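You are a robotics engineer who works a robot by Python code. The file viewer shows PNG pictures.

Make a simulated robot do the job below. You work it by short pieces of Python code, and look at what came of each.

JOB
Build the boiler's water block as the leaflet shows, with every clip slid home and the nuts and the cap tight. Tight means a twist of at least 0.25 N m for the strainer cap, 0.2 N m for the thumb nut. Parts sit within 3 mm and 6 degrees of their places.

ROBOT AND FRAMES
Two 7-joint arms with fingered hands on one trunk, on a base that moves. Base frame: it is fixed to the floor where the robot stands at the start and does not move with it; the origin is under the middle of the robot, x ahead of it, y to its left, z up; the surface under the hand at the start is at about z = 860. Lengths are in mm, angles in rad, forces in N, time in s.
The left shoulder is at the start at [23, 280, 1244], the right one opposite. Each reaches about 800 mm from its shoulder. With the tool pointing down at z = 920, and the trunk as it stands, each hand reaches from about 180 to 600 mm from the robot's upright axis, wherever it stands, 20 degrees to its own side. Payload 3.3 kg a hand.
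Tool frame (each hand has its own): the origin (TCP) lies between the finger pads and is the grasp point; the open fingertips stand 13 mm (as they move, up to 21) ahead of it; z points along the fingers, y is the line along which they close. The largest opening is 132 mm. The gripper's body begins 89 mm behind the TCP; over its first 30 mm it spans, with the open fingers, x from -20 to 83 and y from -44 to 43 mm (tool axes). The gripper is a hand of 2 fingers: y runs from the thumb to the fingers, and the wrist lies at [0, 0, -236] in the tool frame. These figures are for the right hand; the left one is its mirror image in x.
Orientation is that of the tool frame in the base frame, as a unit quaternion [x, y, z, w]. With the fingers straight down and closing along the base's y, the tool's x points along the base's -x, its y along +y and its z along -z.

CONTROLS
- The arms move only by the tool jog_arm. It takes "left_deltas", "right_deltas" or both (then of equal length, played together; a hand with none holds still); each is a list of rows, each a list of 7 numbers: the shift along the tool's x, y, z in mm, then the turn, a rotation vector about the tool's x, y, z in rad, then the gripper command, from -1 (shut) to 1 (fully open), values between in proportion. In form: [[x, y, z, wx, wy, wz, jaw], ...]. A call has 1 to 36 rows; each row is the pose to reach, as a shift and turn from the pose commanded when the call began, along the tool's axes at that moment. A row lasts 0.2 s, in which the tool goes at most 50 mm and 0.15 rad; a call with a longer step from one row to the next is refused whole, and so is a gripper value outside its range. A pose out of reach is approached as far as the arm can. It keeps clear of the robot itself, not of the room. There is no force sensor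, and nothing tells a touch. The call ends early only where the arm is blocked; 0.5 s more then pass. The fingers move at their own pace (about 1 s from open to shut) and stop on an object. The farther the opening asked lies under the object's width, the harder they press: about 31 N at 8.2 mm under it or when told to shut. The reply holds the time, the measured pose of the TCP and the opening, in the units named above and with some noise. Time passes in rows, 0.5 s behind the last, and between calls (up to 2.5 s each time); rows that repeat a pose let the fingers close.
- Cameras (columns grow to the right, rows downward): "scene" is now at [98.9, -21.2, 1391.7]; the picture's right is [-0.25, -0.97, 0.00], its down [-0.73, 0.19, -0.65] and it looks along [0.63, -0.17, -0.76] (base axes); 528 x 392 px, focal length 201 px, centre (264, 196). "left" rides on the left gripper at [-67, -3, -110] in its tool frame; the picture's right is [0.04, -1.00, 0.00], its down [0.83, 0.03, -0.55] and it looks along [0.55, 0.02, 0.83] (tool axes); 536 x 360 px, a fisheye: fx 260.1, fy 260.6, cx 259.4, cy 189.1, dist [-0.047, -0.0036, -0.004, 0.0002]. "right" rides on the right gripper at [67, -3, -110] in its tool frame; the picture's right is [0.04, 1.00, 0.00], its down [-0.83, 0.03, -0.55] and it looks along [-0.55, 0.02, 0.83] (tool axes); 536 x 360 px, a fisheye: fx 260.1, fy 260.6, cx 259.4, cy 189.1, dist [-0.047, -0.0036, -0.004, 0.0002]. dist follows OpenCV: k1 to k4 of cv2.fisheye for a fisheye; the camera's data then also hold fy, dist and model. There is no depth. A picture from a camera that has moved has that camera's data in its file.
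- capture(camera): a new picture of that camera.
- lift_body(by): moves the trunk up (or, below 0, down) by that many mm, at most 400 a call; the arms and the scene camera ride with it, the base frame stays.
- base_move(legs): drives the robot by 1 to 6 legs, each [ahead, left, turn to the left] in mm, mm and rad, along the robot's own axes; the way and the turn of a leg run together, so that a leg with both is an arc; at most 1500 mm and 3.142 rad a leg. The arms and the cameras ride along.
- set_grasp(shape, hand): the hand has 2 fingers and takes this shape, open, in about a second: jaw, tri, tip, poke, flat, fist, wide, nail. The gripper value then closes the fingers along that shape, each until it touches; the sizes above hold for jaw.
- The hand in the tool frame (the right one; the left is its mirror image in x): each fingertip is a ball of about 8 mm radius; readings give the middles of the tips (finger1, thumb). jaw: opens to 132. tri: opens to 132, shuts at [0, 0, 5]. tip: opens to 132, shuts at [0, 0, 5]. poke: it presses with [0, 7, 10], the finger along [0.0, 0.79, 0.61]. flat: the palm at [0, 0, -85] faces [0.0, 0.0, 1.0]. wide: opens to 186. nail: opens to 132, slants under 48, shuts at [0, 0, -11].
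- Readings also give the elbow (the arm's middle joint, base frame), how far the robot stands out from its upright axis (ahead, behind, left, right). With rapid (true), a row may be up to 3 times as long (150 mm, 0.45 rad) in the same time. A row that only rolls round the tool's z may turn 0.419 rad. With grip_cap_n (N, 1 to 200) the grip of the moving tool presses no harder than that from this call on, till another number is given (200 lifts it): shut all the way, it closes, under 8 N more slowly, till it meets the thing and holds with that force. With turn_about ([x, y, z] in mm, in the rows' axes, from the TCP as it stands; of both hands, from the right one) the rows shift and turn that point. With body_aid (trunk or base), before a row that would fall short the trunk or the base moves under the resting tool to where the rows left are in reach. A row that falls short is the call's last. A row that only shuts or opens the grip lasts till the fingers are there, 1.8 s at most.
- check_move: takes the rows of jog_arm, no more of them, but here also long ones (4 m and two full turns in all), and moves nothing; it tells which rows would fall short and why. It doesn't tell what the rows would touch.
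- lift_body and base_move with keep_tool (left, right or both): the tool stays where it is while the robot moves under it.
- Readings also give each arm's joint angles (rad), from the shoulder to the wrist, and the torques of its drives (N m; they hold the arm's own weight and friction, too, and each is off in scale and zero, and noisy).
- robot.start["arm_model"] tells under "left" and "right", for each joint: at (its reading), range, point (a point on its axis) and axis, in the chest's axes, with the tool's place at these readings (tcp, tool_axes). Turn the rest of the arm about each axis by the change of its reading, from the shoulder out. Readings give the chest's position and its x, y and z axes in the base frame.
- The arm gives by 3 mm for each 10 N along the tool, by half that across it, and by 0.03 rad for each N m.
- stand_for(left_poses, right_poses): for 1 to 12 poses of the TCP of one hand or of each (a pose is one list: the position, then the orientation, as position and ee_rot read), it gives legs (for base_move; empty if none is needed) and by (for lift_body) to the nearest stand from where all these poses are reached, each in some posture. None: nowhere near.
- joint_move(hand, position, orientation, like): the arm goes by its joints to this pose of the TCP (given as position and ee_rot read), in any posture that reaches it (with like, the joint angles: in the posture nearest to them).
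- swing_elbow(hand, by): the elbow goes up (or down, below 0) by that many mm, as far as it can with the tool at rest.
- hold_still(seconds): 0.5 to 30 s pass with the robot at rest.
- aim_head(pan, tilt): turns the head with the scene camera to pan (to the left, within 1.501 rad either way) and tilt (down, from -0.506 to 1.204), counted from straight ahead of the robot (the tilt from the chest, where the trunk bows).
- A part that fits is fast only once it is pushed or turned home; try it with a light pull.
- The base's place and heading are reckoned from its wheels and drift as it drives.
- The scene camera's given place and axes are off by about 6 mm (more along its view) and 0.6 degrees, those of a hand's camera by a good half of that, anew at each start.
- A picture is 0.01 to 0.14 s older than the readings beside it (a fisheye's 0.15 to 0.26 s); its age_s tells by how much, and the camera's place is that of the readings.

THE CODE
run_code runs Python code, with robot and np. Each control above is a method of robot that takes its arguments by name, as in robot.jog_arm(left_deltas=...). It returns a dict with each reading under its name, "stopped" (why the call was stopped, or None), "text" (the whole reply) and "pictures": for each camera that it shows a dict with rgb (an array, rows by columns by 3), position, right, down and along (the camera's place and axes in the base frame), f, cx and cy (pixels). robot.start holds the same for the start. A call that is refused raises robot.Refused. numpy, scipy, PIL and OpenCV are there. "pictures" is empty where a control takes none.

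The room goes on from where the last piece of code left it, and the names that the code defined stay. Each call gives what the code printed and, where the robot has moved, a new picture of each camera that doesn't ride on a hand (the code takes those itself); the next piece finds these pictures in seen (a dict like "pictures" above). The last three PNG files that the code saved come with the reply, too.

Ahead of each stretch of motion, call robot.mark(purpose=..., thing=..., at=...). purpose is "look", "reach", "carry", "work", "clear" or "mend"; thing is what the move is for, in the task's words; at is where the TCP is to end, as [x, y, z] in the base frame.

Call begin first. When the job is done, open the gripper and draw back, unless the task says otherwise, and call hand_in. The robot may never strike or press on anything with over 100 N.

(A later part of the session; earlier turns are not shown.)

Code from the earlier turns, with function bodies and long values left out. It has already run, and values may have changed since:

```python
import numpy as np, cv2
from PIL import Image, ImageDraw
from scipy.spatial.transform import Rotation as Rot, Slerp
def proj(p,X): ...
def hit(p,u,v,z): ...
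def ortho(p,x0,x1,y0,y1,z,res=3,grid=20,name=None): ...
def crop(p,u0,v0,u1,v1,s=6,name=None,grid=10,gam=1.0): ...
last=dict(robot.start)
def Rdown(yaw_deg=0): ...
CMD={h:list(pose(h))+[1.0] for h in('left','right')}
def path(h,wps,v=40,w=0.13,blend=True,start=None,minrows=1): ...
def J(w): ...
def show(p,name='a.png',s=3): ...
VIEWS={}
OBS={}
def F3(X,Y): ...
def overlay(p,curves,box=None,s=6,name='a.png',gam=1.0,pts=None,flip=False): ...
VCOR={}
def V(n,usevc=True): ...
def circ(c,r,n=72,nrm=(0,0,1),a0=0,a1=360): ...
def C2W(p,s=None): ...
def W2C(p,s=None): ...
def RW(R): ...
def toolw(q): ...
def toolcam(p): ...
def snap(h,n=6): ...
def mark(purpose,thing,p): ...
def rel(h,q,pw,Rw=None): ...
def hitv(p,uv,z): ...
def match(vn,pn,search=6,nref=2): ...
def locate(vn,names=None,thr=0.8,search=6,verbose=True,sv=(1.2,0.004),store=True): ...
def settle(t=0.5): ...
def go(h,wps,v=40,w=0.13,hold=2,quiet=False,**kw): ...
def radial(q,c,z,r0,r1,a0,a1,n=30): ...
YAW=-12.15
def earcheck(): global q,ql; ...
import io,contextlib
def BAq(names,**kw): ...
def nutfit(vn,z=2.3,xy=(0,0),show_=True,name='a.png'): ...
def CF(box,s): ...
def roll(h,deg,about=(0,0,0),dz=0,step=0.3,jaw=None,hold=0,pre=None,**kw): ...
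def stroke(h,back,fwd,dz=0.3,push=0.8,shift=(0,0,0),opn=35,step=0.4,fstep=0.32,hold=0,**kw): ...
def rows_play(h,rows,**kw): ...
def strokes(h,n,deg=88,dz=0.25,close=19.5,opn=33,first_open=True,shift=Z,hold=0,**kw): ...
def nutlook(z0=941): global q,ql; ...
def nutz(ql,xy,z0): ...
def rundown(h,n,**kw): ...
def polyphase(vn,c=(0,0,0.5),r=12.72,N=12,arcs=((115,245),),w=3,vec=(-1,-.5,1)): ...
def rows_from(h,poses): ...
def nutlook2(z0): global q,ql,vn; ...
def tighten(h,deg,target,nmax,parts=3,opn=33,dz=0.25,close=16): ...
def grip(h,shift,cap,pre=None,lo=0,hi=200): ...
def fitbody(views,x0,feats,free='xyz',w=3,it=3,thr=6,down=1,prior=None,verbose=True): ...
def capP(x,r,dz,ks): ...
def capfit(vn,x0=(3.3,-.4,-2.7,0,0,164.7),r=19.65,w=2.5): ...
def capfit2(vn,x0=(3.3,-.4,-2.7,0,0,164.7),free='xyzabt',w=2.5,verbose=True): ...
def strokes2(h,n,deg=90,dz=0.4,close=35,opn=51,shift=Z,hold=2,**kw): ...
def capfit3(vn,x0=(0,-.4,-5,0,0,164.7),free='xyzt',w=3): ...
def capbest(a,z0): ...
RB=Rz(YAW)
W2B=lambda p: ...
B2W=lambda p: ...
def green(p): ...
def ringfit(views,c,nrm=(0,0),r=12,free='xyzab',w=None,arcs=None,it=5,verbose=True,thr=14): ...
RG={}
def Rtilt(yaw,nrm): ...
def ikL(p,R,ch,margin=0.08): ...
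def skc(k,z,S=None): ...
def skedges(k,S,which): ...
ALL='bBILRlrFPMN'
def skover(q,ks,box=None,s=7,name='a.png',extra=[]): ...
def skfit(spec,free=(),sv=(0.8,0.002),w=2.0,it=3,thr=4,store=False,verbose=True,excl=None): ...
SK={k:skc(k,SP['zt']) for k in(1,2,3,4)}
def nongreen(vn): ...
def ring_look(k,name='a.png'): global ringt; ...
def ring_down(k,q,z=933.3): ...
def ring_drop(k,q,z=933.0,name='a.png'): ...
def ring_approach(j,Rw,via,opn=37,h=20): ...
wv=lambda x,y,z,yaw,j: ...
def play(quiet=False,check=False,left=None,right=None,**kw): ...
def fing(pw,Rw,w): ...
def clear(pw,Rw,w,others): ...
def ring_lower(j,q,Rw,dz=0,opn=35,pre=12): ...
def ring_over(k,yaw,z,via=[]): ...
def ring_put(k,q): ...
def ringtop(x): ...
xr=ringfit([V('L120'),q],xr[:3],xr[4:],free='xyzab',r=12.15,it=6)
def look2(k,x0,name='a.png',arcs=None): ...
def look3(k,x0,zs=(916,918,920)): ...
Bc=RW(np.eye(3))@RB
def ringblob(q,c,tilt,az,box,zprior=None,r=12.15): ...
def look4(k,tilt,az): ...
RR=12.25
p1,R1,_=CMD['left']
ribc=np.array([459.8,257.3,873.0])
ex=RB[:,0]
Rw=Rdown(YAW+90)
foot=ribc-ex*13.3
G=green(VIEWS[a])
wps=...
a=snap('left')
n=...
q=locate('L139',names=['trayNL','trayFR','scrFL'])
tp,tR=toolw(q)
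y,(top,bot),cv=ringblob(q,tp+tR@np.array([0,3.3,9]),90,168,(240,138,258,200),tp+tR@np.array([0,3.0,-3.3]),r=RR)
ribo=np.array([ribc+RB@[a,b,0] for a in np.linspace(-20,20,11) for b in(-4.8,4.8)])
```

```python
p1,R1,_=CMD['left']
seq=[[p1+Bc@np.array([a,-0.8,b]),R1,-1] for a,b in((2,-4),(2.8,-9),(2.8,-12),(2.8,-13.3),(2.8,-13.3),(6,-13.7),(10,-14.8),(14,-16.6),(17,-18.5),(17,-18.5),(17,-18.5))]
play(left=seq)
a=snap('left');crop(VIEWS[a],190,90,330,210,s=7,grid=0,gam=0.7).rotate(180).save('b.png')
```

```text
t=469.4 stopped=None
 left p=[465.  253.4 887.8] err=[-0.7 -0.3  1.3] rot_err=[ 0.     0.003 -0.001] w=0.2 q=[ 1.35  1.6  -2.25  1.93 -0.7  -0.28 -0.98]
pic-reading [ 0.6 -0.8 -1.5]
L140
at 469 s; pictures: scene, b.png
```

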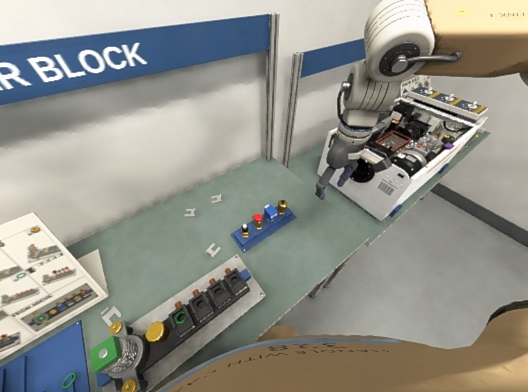

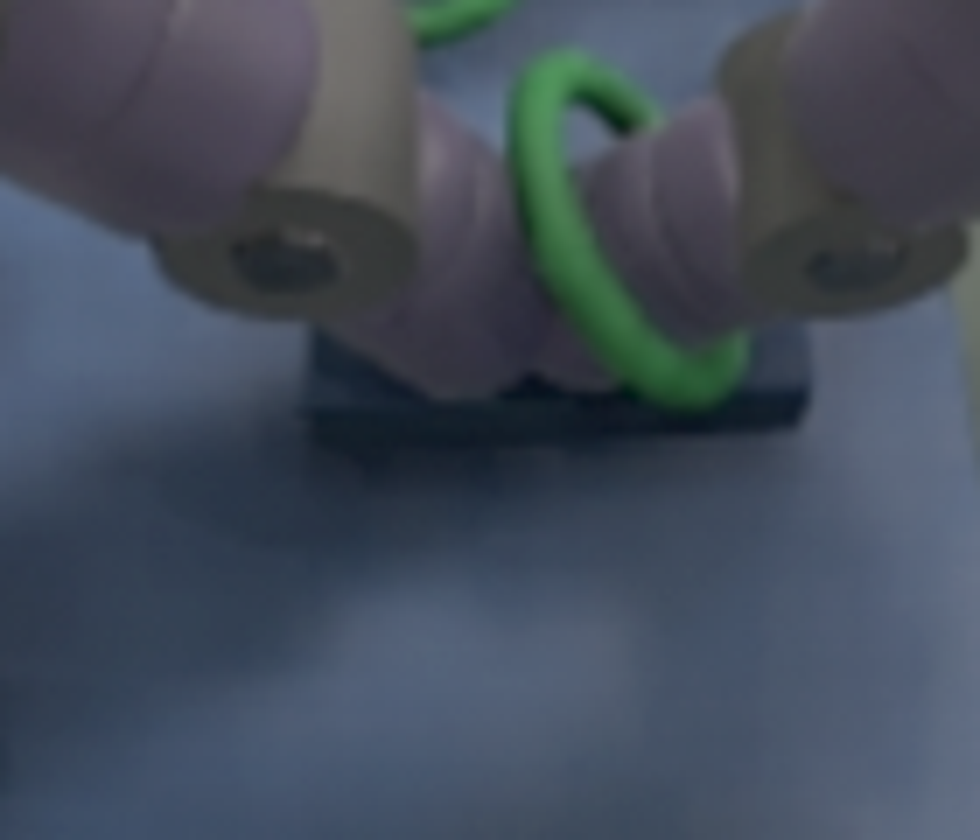

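```python
VCOR['L140']=VCOR['L139'].copy();q=locate('L140',names=['trayNL','trayFR','scrFL']);tp,tR=toolw(q)
y,(top,bot),cv=ringblob(q,tp+tR@np.array([0,9,6]),55,180,(220,148,262,204),tp+tR@np.array([0,3.0,-3.3]),r=RR)
n=np.array([np.cos(np.radians(y[4])),np.sin(np.radians(y[4])),0])
print(y,'foot',((bot-ribc)@RB).round(1),'lands',((bot-n*(RR+1.9)-ribc)@RB).round(1))
overlay(q,[cv,proj(q,ribo)],box=(200,120,310,220),s=10,name='a.png',flip=True,gam=0.55);
```

```text
L140 corr [0.3 1.5 0.7] [ 0.5 -0.9 -1.6] scrFL:0.2 trayFR:0.2 trayNL:0.1
[453.063 255.66  884.229  51.726 172.716] foot [-13.8  -3.7   1.6] lands [ 0.3 -2.5  1.6]
at 469 s; pictures: a.png
```

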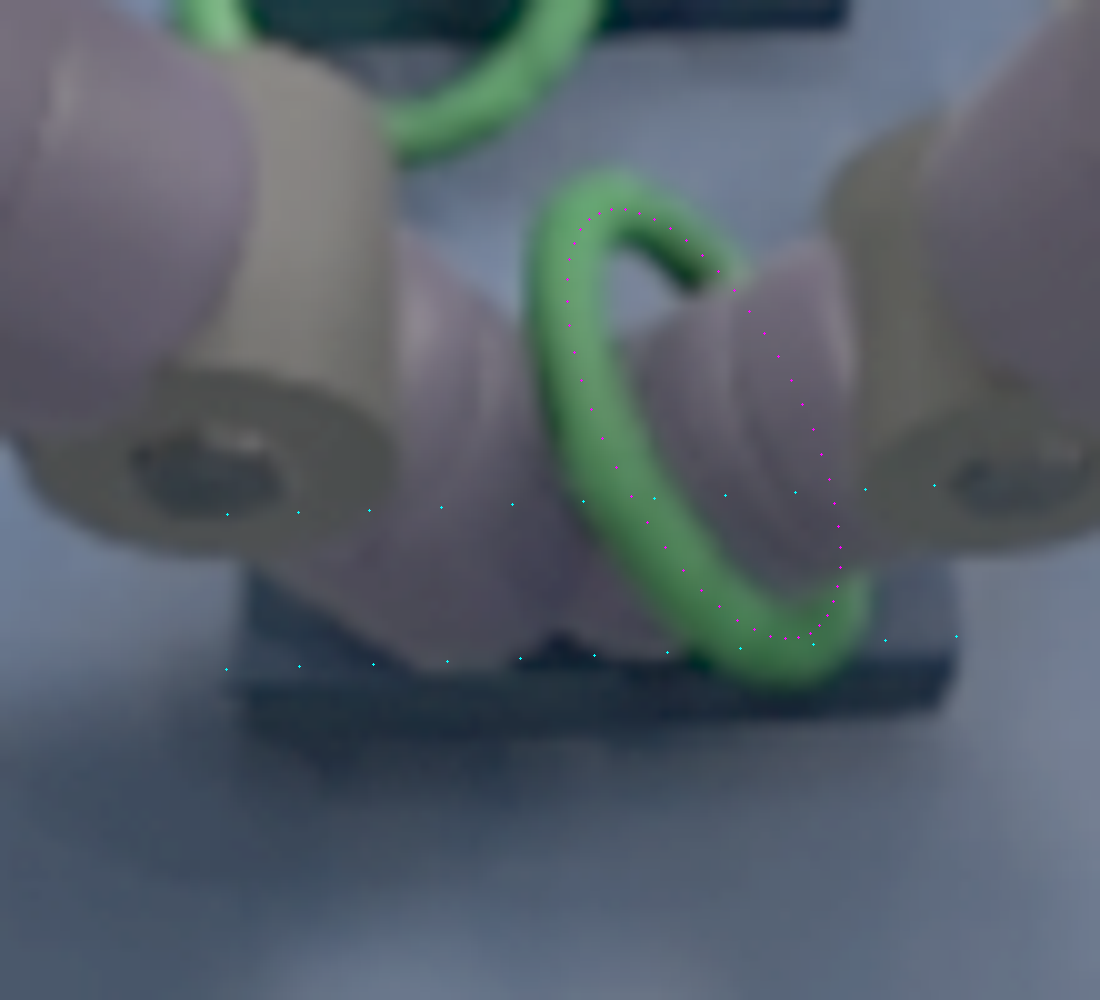

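```python
p1,R1,_=CMD['left']
seq=[[p1+Bc@np.array(d),R1,j] for d,j in(([0.3,2,0],-1),([0.6,4,0],-1),([0.6,4.5,0],-1),([0.6,4.5,0],-1),([0.6,4.5,0],J(14)),([0.6,4.5,0],J(36)),([0.6,4.5,0],J(36)),([0.6,4.5,0],J(36)))]
play(left=seq)
a=snap('left');VCOR[a]=VCOR['L140'].copy();q=locate(a,names=['trayNL','trayFR','scrFL'])
x=ringfit([q],ribc+[0,0,2],free='xyzab',r=RR,it=8);print(((x[:3]-ribc)@RB).round(1))
overlay(q,[proj(q,circ(x[:3],RR,40,(x[4],x[5],1))),proj(q,ribo)],box=(180,100,340,230),s=7,name='a.png',flip=True,gam=0.6);
```

```text
t=472.5 stopped=None
 left p=[467.9 256.7 887.7] err=[ 0.7 -1.3  1.2] rot_err=[-0.001  0.002 -0.001] w=35.7 q=[ 1.35  1.6  -2.25  1.92 -0.7  -0.26 -1.  ]
pic-reading [-0.7 -0.2 -1.1]
L141
L141 corr [0.8 1.6 0.1] [ 1.4 -0.9  0.8] scrFL:0.0 trayNL:0.1
ring [461.04 214.13 878.36  12.25] [-3.087e+08 -6.113e+09] tilt 90.0 n [60] med 1.69
[ 10.3 -41.9   5.4]
at 473 s; pictures: scene, a.png
```

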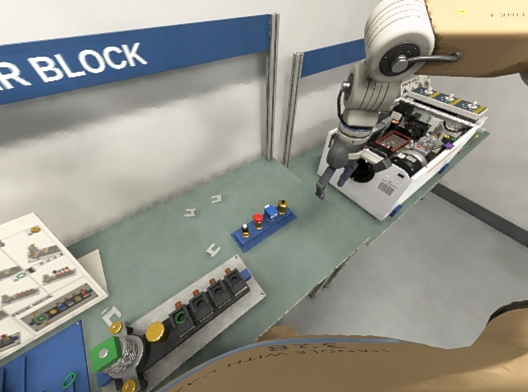

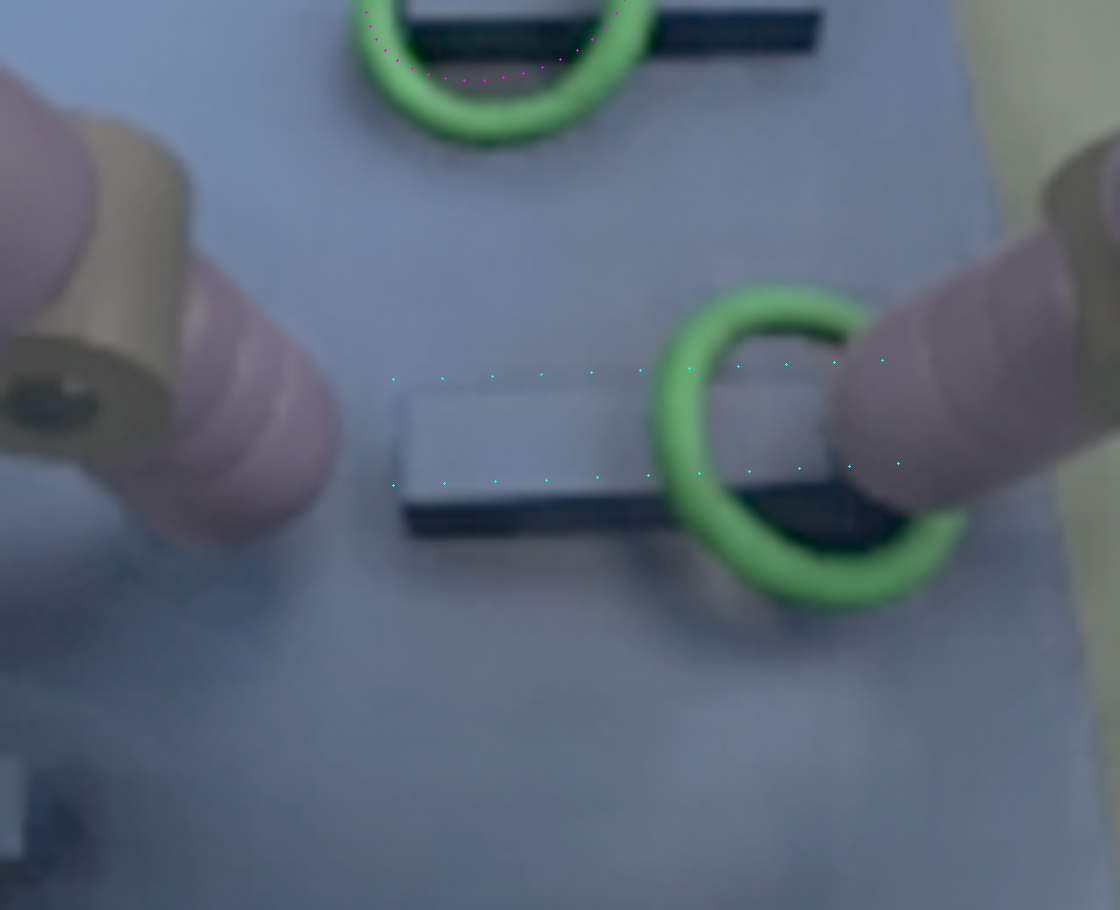

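```python
c=hit(q,*CF((180,100,340,230),7)(825,445),873.5)
x=ringfit([q],c,(-0.35,0.07),free='xyzab',r=RR,it=8);print(((x[:3]-ribc)@RB).round(1),np.degrees(np.arctan2(x[5],x[4])))
RG[2]=x
az=np.degrees(np.arctan2(x[5],x[4]))%360
Rw=Rtilt(az,x[4:]);pw=x[:3]-Rw[:,2]*(5+20)
p,R=rel('left',q,pw,Rw);p1,R1,_=CMD['left']
wps=[(p1+[0,0,10],R1,J(36)),(p,R,J(36))]
play(left=path('left',wps),check=True);print(az,pw)
```

```text
ring [446.8  262.59 873.35  12.25] [-0.335  0.116] tilt 19.5 n [45] med 0.07
[-13.8   2.4   0.4] 160.96575955117146
every row is in reach
left fingertips at the last pose, as now bent (base frame): [[433.0, 238.0, 892.0], [450.0, 287.0, 892.0]]
160.96575955117146 [438.902 265.317 896.912]
at 473 s; pictures: scene
```

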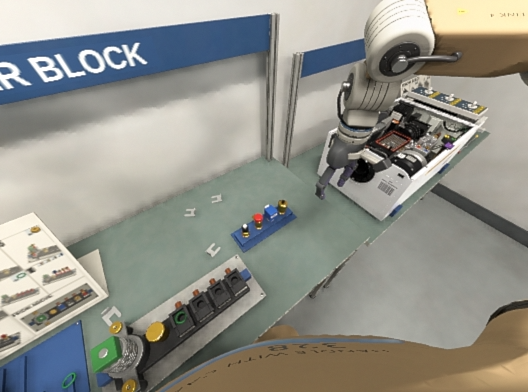

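```python
go('left',wps,v=14,hold=3)
a=snap('left');VCOR[a]=VCOR['L141'].copy();q=locate(a);tp,tR=toolw(q);print(tp)
x=ringfit([q],RG[2][:3],RG[2][4:],free='xyzab',r=RR,it=6)
x2=ringfit([q,V('L141')],RG[2][:3],RG[2][4:],free='xyzab',r=RR,it=6)
show(q,'a.png')
```

```text
t=476.2 stopped=None
 left p=[441.4 263.  896.8] err=[1.3 0.  0.5] rot_err=[-0.003  0.006 -0.003] w=35.2 q=[ 0.79  1.72 -2.26  2.12  0.26 -0.48  0.04]
pic-reading [-0.4 -1.2 -1.6]
L142
too few {}
[439.593 266.197 896.153]
ring [448.3  261.64 870.95  12.25] [-0.368  0.12 ] tilt 21.2 n [60] med 0.05
ring [446.64 262.31 872.79  12.25] [-0.318  0.113] tilt 18.6 n [60, 45] med 0.14
at 476 s; pictures: scene, a.png
```

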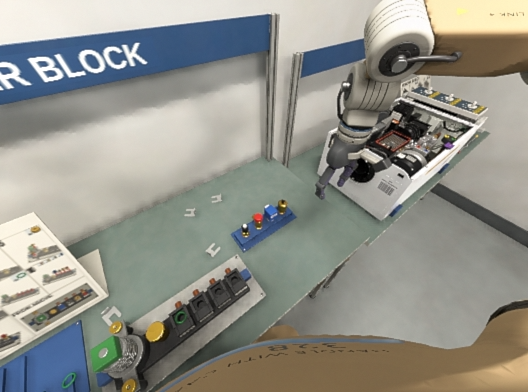

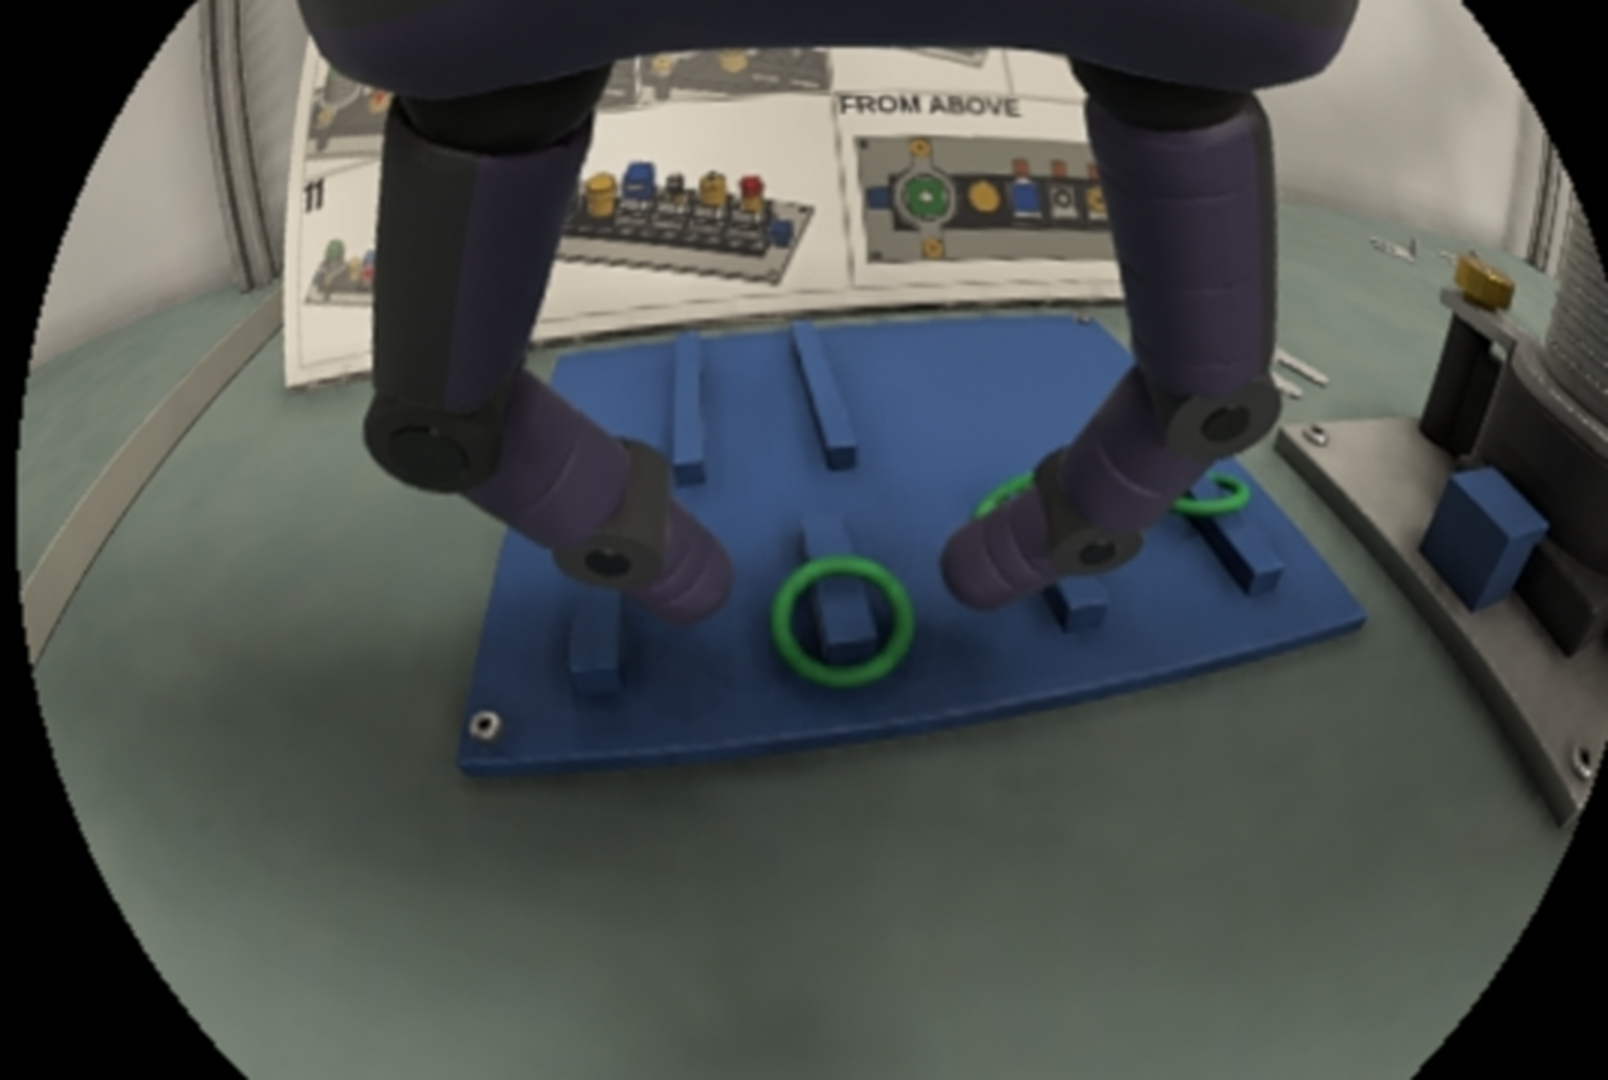

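```python
for n,c in dict(trayNL=(485,723),trayFR=(1084,319),scrFL=(1317,433)).items(): OBS[('L142',n)]=F3(*c)
q=locate('L142',names=['trayNL','trayFR','scrFL'])
x=ringfit([q],RG[2][:3],RG[2][4:],free='xyzab',r=RR,it=6)
RG[2]=ringfit([q,V('L141')],RG[2][:3],RG[2][4:],free='xyzab',r=RR,it=6)
def ring_lower(j,q,Rw,depth=7.5,opn=35,pre=8):
    pw=RG[j][:3]-Rw[:,2]*depth
    p,R=rel('left',q,pw,Rw)
    wps=[(p-R[:,2]*pre,R,J(opn)),(p,R,J(opn))]
    play(left=path('left',wps),check=True)
    go('left',wps,v=9,hold=2)
    return ring_tool(j)
def ring_tool(j=None,x0=None):
    a=snap('left');qt=toolcam(VIEWS[a]);tp,tR=toolw(V(a))
    if x0 is None: n=tR.T@np.r_[RG[j][4:],1];x0=np.r_[tR.T@(RG[j][:3]-tp),0,n[:2]/n[2]]
    x=ringfit([qt],x0[:3],x0[4:],free='xyzab',r=RR,arcs=[[(-75,75),(105,255)]]);print(tp,last['left_fingertips'])
    overlay(qt,[proj(qt,circ(x[:3],RR,40,(x[4],x[5],1)))],box=(180,110,340,220),s=8,name='a.png',flip=True);return x
x=ring_lower(2,q,Rtilt(161,RG[2][4:]))
```

```text
L142 corr [-2.   1.4 -0.1] [-3.4 -2.7  7.6] scrFL:0.1 trayFR:0.8 trayNL:0.1
ring [445.96 261.61 871.18  12.25] [-0.371  0.122] tilt 21.3 n [60] med 0.05
ring [446.25 261.48 870.91  12.25] [-0.354  0.147] tilt 21.0 n [60, 45] med 0.15
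every row is in reach
left fingertips at the last pose, as now bent (base frame): [[440.0, 234.0, 874.0], [457.0, 283.0, 874.0]]
t=477.7 stopped=None
 left p=[446.4 260.7 880.6] err=[-0.3  1.5  2.7] rot_err=[ 0.002 -0.    -0.001] w=35.7 q=[ 0.77  1.64 -2.3   2.05  0.36 -0.47  0.05]
pic-reading [ 0.2 -1.3  0.1]
L143
ring [ 0.24  0.17 10.56 12.25] [ 0.03  -0.021] tilt 2.1 n [50] med 0.08
[444.038 262.045 880.637] [[-0.4, 26.8, 4.9], [0.3, -25.9, 3.9]]
at 478 s; pictures: scene, a.png
```

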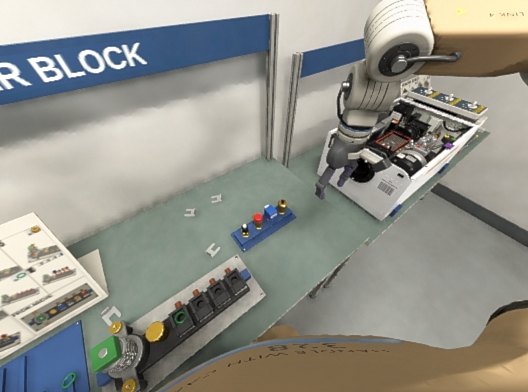

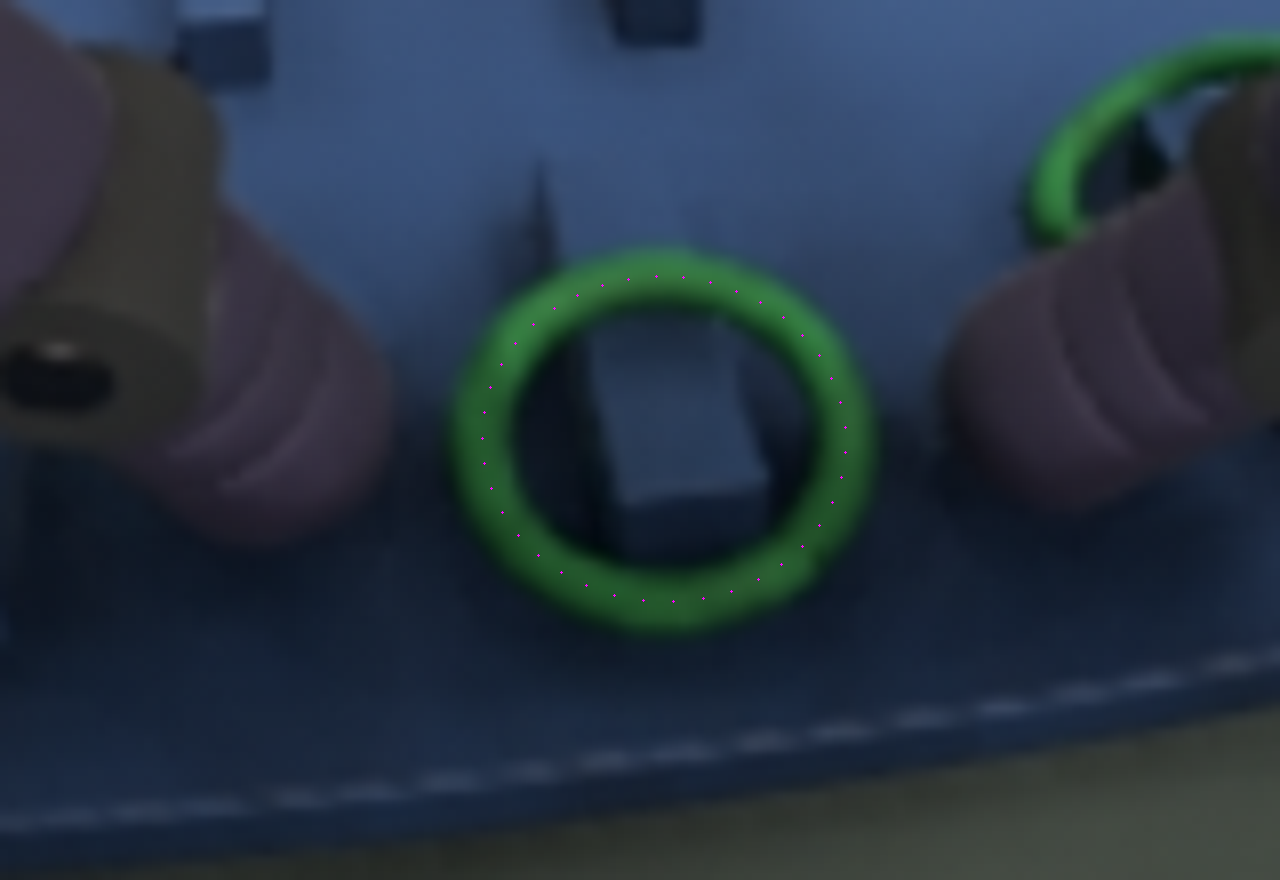

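```python
pg=grip('left',[0.2,0.3,2.5],3,lo=18,hi=31)
x=ring_tool(x0=np.array([0,0,8,0,0,0]))
R1=CMD['left'][1]
assert abs(x[0])<3 and np.hypot(x[4],x[5])<0.2
go('left',[(pg+[0,0,22],R1,-1)],v=10,hold=2)
x=ring_tool(x0=x);ringt=x[:3];ringn=x[4:]
```

```text
t=478.8 stopped=None
 left p=[447.  261.2 881.7] err=[-0.6  2.6  6.1] rot_err=[ 0.007 -0.001 -0.002] w=25.9 q=[ 0.77  1.64 -2.3   2.05  0.35 -0.48  0.05]
[[-0.1, 18.6, 4.8], [-0.1, -22.7, 4.4]]
pic-reading [-0.8 -2.9 -1.8]
L144
ring [-1.14 -0.71  9.54 12.25] [0.037 0.002] tilt 2.1 n [50] med 0.07
[444.159 261.764 880.824] [[-0.1, 18.6, 4.8], [-0.1, -22.7, 4.4]]
t=480.4 stopped=None
 left p=[447.7 257.1 898.3] err=[ 0.1 -1.5  0.7] rot_err=[-0.004  0.005 -0.004] w=25.7 q=[ 0.67  1.71 -2.15  2.11  0.3  -0.46  0.04]
pic-reading [0.  0.2 0. ]
L145
ring [-1.39 -1.73  9.84 12.25] [0.041 0.043] tilt 3.4 n [50] med 0.1
[445.271 259.181 898.322] [[-0.2, 18.2, 4.7], [-0.1, -22.5, 4.4]]
at 480 s; pictures: scene, a.png
```

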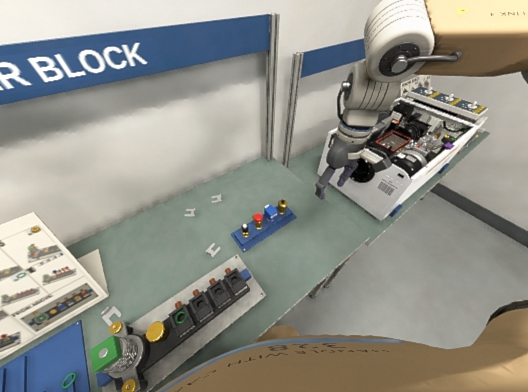

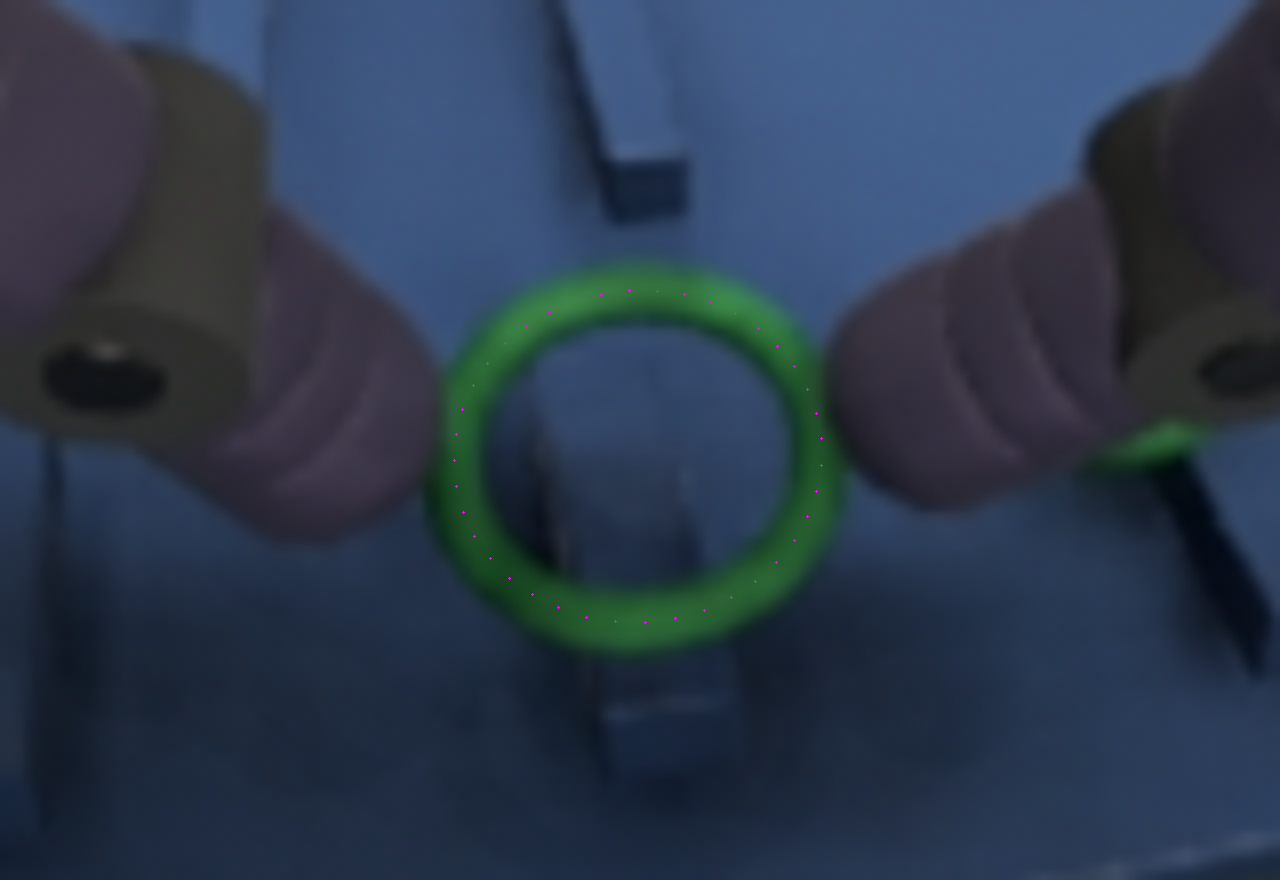

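```python
vs=['L111','L116','L117']
x=ringfit([V(v) for v in vs],np.r_[SK[1][:2],912],free='xyzr',r=12.2);print(((x[:3]-SK[1])@RB).round(2))
for v in vs:
    x=ringfit([V(v)],np.r_[SK[1][:2],912],free='xyz',r=12.2);print(v,((x[:3]-SK[1])@RB).round(2))
for vs in(['L120','L123'],['L119','L123']):
    x=ringfit([V(v) for v in vs],xr[:3],xr[4:],free='xyzrab',r=12.2);print(((x[:3]-SK[2])@RB).round(2))
x=ringfit([V(v) for v in('L80','L12','L102')],RG[1][:3],free='xyzr',r=12.2)
x=ringfit([V(v) for v in('L80','L112','L113','L139','L4')],RG[4][:3],RG[4][4:],free='xyzrab',r=12.2)
for v in('L104','L105','L109','L110','L115','L116','L117','L145'):
    print(v,end=' ');x=ringfit([toolcam(VIEWS[v])],[0,0,6],free='xyzab',r=12.2,arcs=[[(-75,75),(105,255)]])
```

```text
ring [347.41 -91.4  913.72  12.07] [0. 0.] tilt 0.0 n [60, 60, 60] med 0.15
[-0.36  0.14 -9.92]
ring [348.6  -92.98 910.16  12.2 ] [0. 0.] tilt 0.0 n [60] med 0.17
L111 [  1.14  -1.15 -13.49]
ring [347.86 -91.29 912.65  12.2 ] [0. 0.] tilt 0.0 n [60] med 0.09
L116 [  0.06   0.34 -11.  ]
ring [347.76 -91.29 912.65  12.2 ] [0. 0.] tilt 0.0 n [60] med 0.07
L117 [ -0.04   0.33 -11.  ]
ring [ 336.79 -148.44  920.07   12.25] [-0.401  1.614] tilt 59.0 n [60, 60] med 0.11
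[ 1.27 -3.65 -3.58]
ring [ 336.85 -148.43  919.99   12.28] [-0.4    1.617] tilt 59.0 n [60, 60] med 0.11
[ 1.32 -3.63 -3.65]
ring [469.71 306.97 874.22  12.29] [0. 0.] tilt 0.0 n [60, 60, 60] med 0.27
ring [451.1  159.43 872.82  12.01] [0.353 0.001] tilt 19.4 n [60, 60, 60, 60, 60] med 0.18
L104 ring [-0.3  -1.2   5.29 12.2 ] [0.026 0.021] tilt 1.9 n [50] med 0.08
L105 ring [-0.28 -1.07  5.49 12.2 ] [0.014 0.029] tilt 1.8 n [50] med 0.1
L109 ring [ 0.68 -0.83  6.4  12.2 ] [0.033 0.026] tilt 2.4 n [50] med 0.14
L110 ring [ 0.41 -0.9   5.68 12.2 ] [0.034 0.008] tilt 2.0 n [50] med 0.15
L115 ring [ 0.47  0.39  6.4  12.2 ] [ 0.031 -0.019] tilt 2.1 n [50] med 0.08
L116 ring [ 0.66  0.43  5.88 12.2 ] [0.029 0.006] tilt 1.7 n [50] med 0.11
L117 ring [ 0.5   0.99  4.96 12.2 ] [ 0.02  -0.033] tilt 2.2 n [50] med 0.15
L145 ring [-1.65 -1.74  9.35 12.2 ] [0.041 0.043] tilt 3.4 n [50] med 0.1
at 480 s; pictures: none, as the robot has not moved
```

```python
RR=12.2;ringt=np.array([-1.65,-1.74,9.35]);ringn=np.array([0.04,0.04])
SEAT={1:SK[1]+RB@np.array([0,0.33,-11.0])}
def ring_look(k,name='a.png',both=True):
    global ringt,ringn
    a=snap('left');q=locate(a,verbose=False)
    skfit({a:[(j,ALL) for j in(k-1,k,k+1) if 1<=j<=4]},sv=(1.0,0.0025),w=3,it=4,store=True,excl=nongreen(a));q=V(a)
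    qt=toolcam(VIEWS[a]);x=ringfit([qt],ringt,ringn,free='xyzab',r=RR,arcs=[[(-75,75),(105,255)]]);ringt=x[:3];ringn=x[4:]
    tp,tR=toolw(q);pw=tp+tR@ringt;n=tR@np.r_[x[4:],1];print('ring - socket (block axes)',((pw-SK[k])@RB).round(2),'tilt',np.degrees(np.arccos(abs(n[2])/np.linalg.norm(n))).round(1))
    for j in SEAT:
        u=proj(q,SEAT[j])
        if abs(j-k)==1:
            with contextlib.redirect_stdout(io.StringIO()): y=ringfit([q],SEAT[j],free='xyz',r=RR)
            print(' seated ring',j,'seen at',((y[:3]-SEAT[j])@RB).round(2))
    skover(q,[j for j in(k-1,k,k+1) if 1<=j<=4],box=(130,60,400,250),s=5,name=name,extra=[proj(q,circ(np.r_[SK[k][:2],pw[2]],RR,40))])
    return q
def Rlevel(yaw):
    n=np.r_[ringn,1.];n/=np.linalg.norm(n);ax=np.cross(n,[0,0,1.]);return Rdown(yaw)@Rot.from_rotvec(ax).as_matrix()
def ring_over(k,yaw,z,via=[]):
    Rw=Rlevel(yaw);pw=np.r_[SK[k][:2],z]-Rw@ringt
    wps=via+[(W2C(pw+[8,8,15]),RW(Rw),-1),(W2C(pw),RW(Rw),-1)]
    play(left=path('left',wps),check=True)
    go('left',wps,hold=3)
    return ring_look(k)
mark('carry','green O-ring',W2C(np.r_[SK[2][:2],938]))
q=ring_over(2,YAW+135,938,via=[wv(470,190,945,150,-1),wv(475,60,975,138,-1),wv(420,-65,972,128,-1)])
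```

```text
every row is in reach
left fingertips at the last pose, as now bent (base frame): [[322.0, -158.0, 943.0], [356.0, -136.0, 946.0]]
t=485.0 stopped=None
 left p=[ 337.3 -148.2  949.7] err=[0.3 0.9 2.5] rot_err=[ 0.001  0.002 -0.001] w=0.2 q=[ 1.52  0.05 -2.02  1.88 -1.21 -0.16  1.4 ]
pic-reading [-0.1 -1.  -1. ]
L146
{}
L146 [ 0.2 -0.2 -0.1] [3.9 0.2 3.7] n 124
med px 0.27
numpy/_core/fromnumeric.py:3860: RuntimeWarning: Mean of empty slice.
  return _methods._mean(a, axis=axis, dtype=dtype,
numpy/_core/_methods.py:144: RuntimeWarning: invalid value encountered in scalar divide
  ret = ret.dtype.type(ret / rcount)
ring [-1.65 -1.74  9.35 12.2 ] [0.04 0.04] tilt 3.2 n [0] med nan
ring - socket (block axes) [ 0.4   0.92 16.1 ] tilt 0.3
 seated ring 1 seen at [-0.11  0.02 -0.1 ]
at 485 s; pictures: scene, a.png
```

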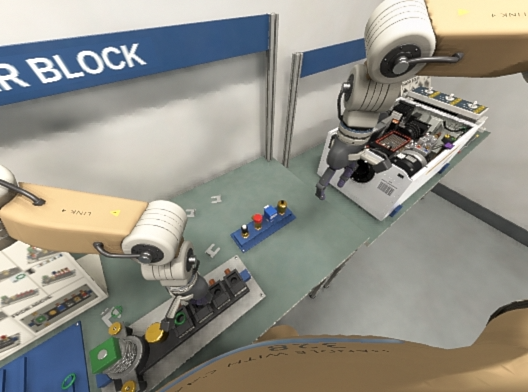

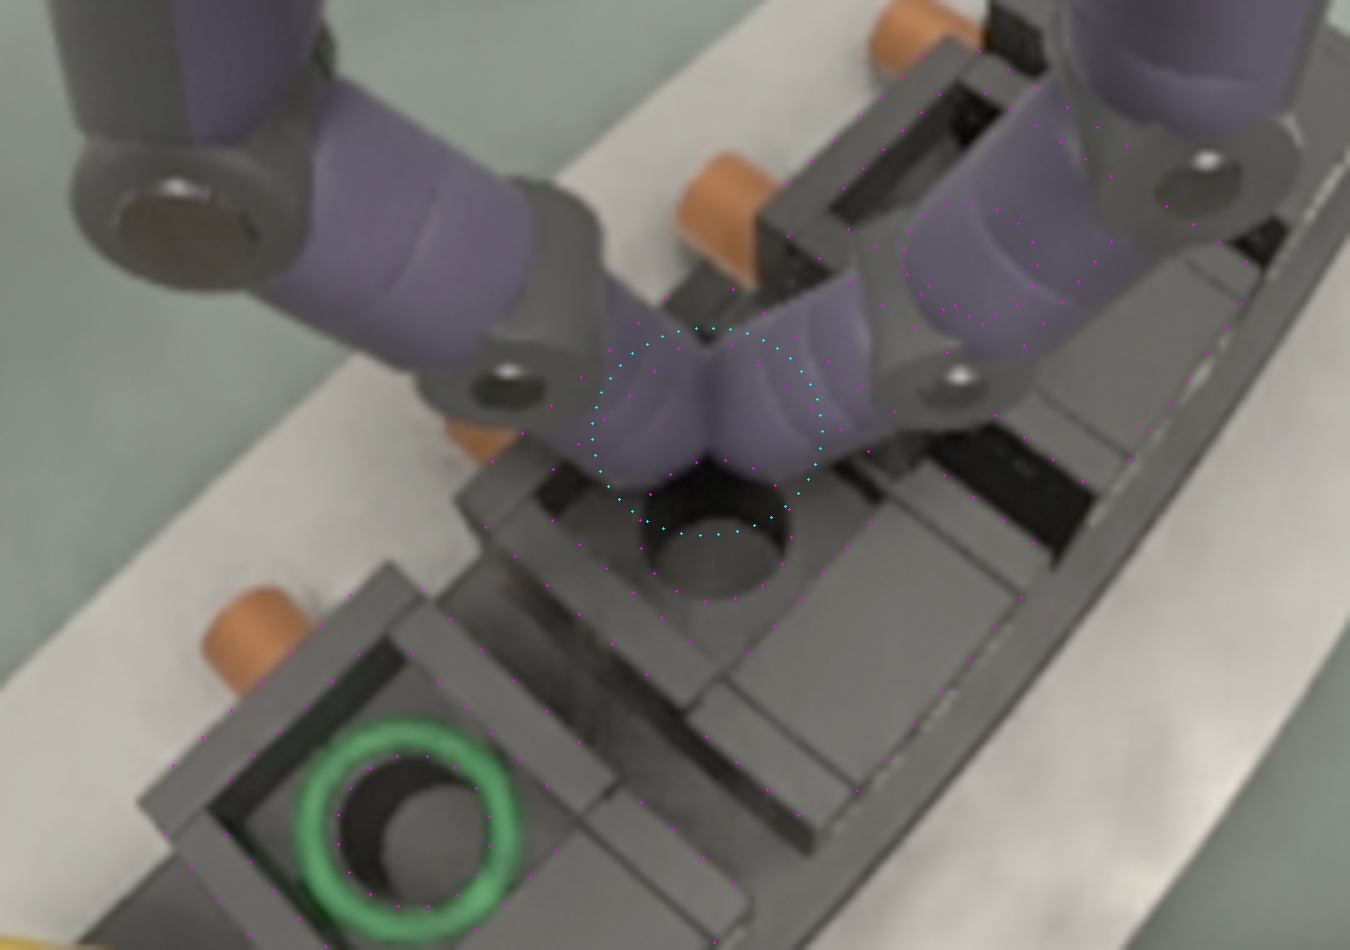

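```python
s=snap('scene');qs=locate(s)
crop(qs,60,270,170,370,s=11,grid=10).save('a.png')
crop(V('S127'),60,270,170,370,s=11,grid=10).save('b.png')
b=snap('right');show(V(b),'c.png')
```

```text
S147
S147 corr [0.2 0.2 0. ] [ 1.1 -1.2  1.1] scrFR:0.1 scrNR:0.1
pic-reading [ 0.2  0.1 -0.1]
R148
at 485 s; pictures: a.png, b.png, c.png
```

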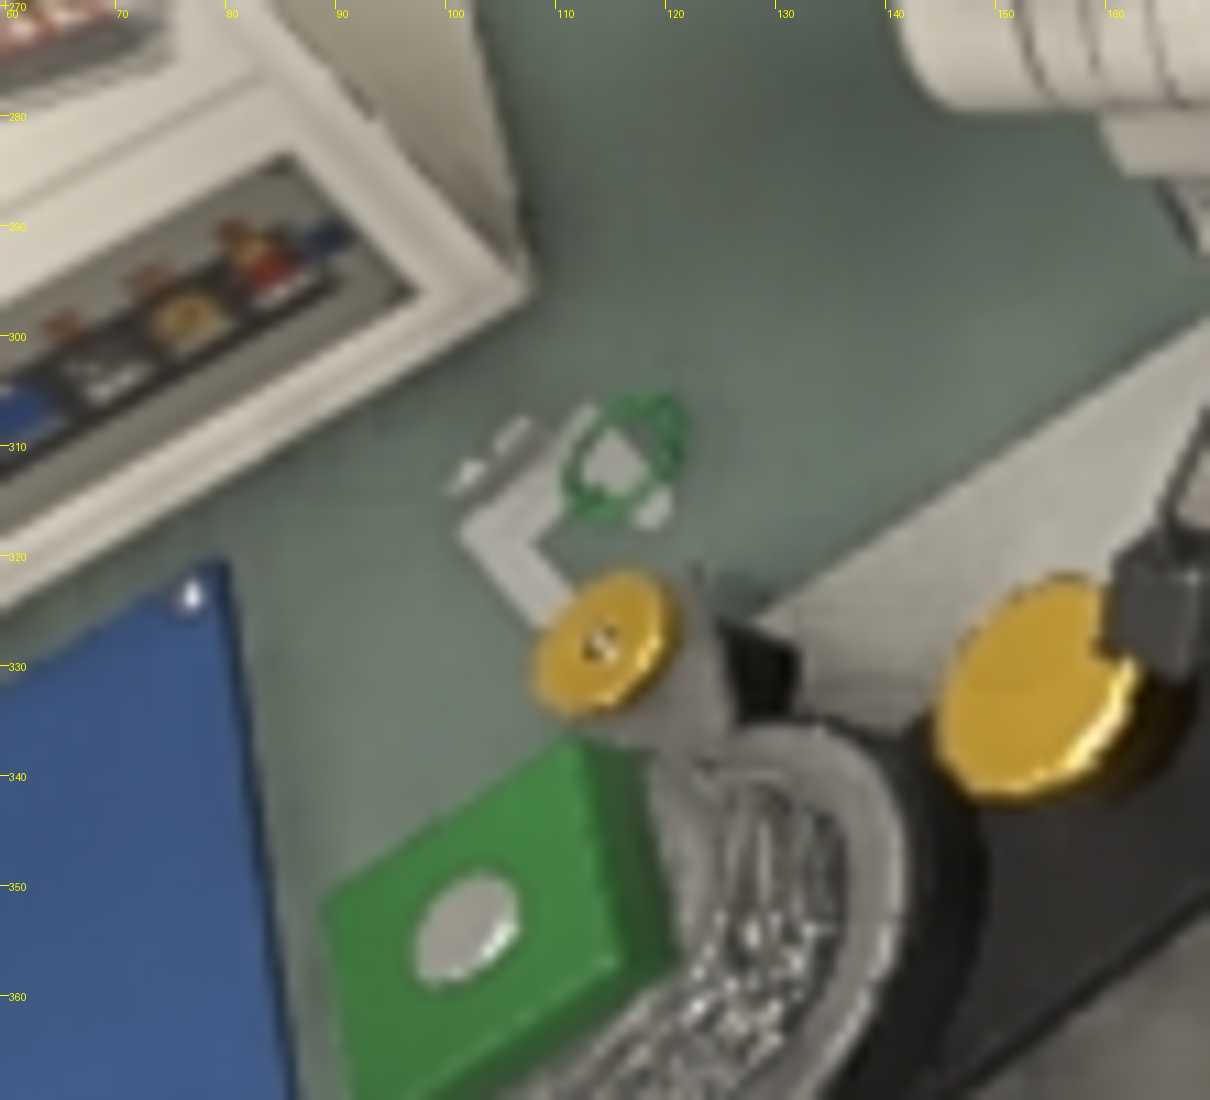

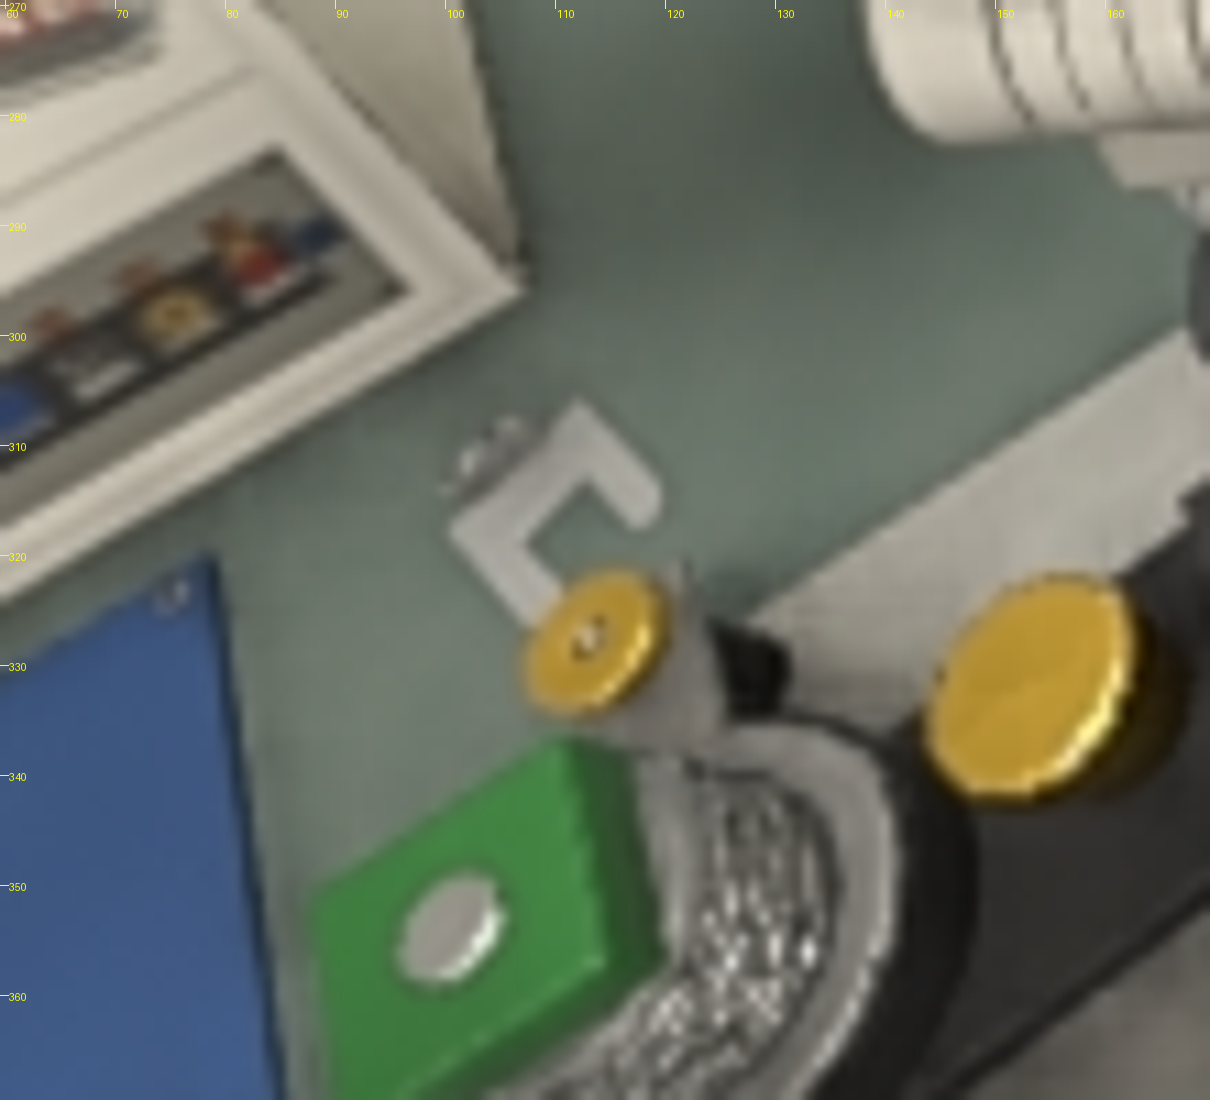

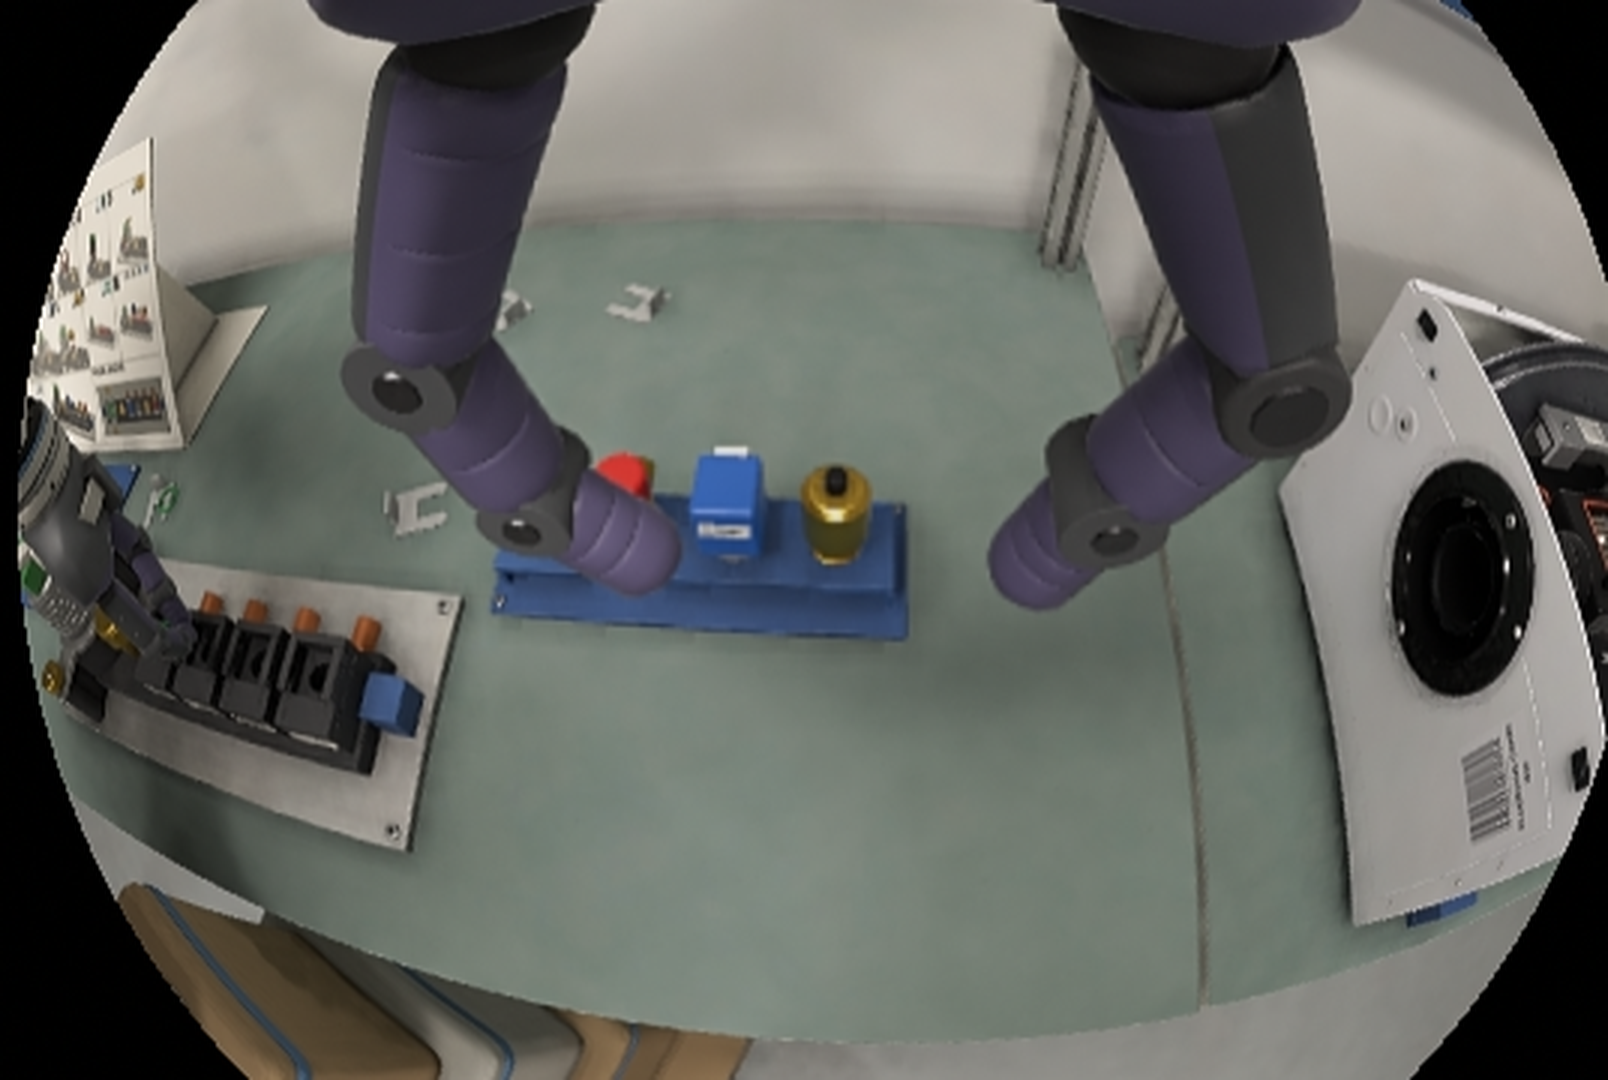

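```python
print(hit(qs,116.3,311.2,865))
ims=[ortho(V(v),480,570,-10,80,863,res=7,grid=10) for v in('R85','L112','L113','S147')]
m=Image.new('RGB',(1260,1260))
for i,im in enumerate(ims): m.paste(im,(630*(i%2),630*(i//2)))
m.save('a.png')
```

```text
[516.602  23.047 865.   ]
at 485 s; pictures: a.png
```

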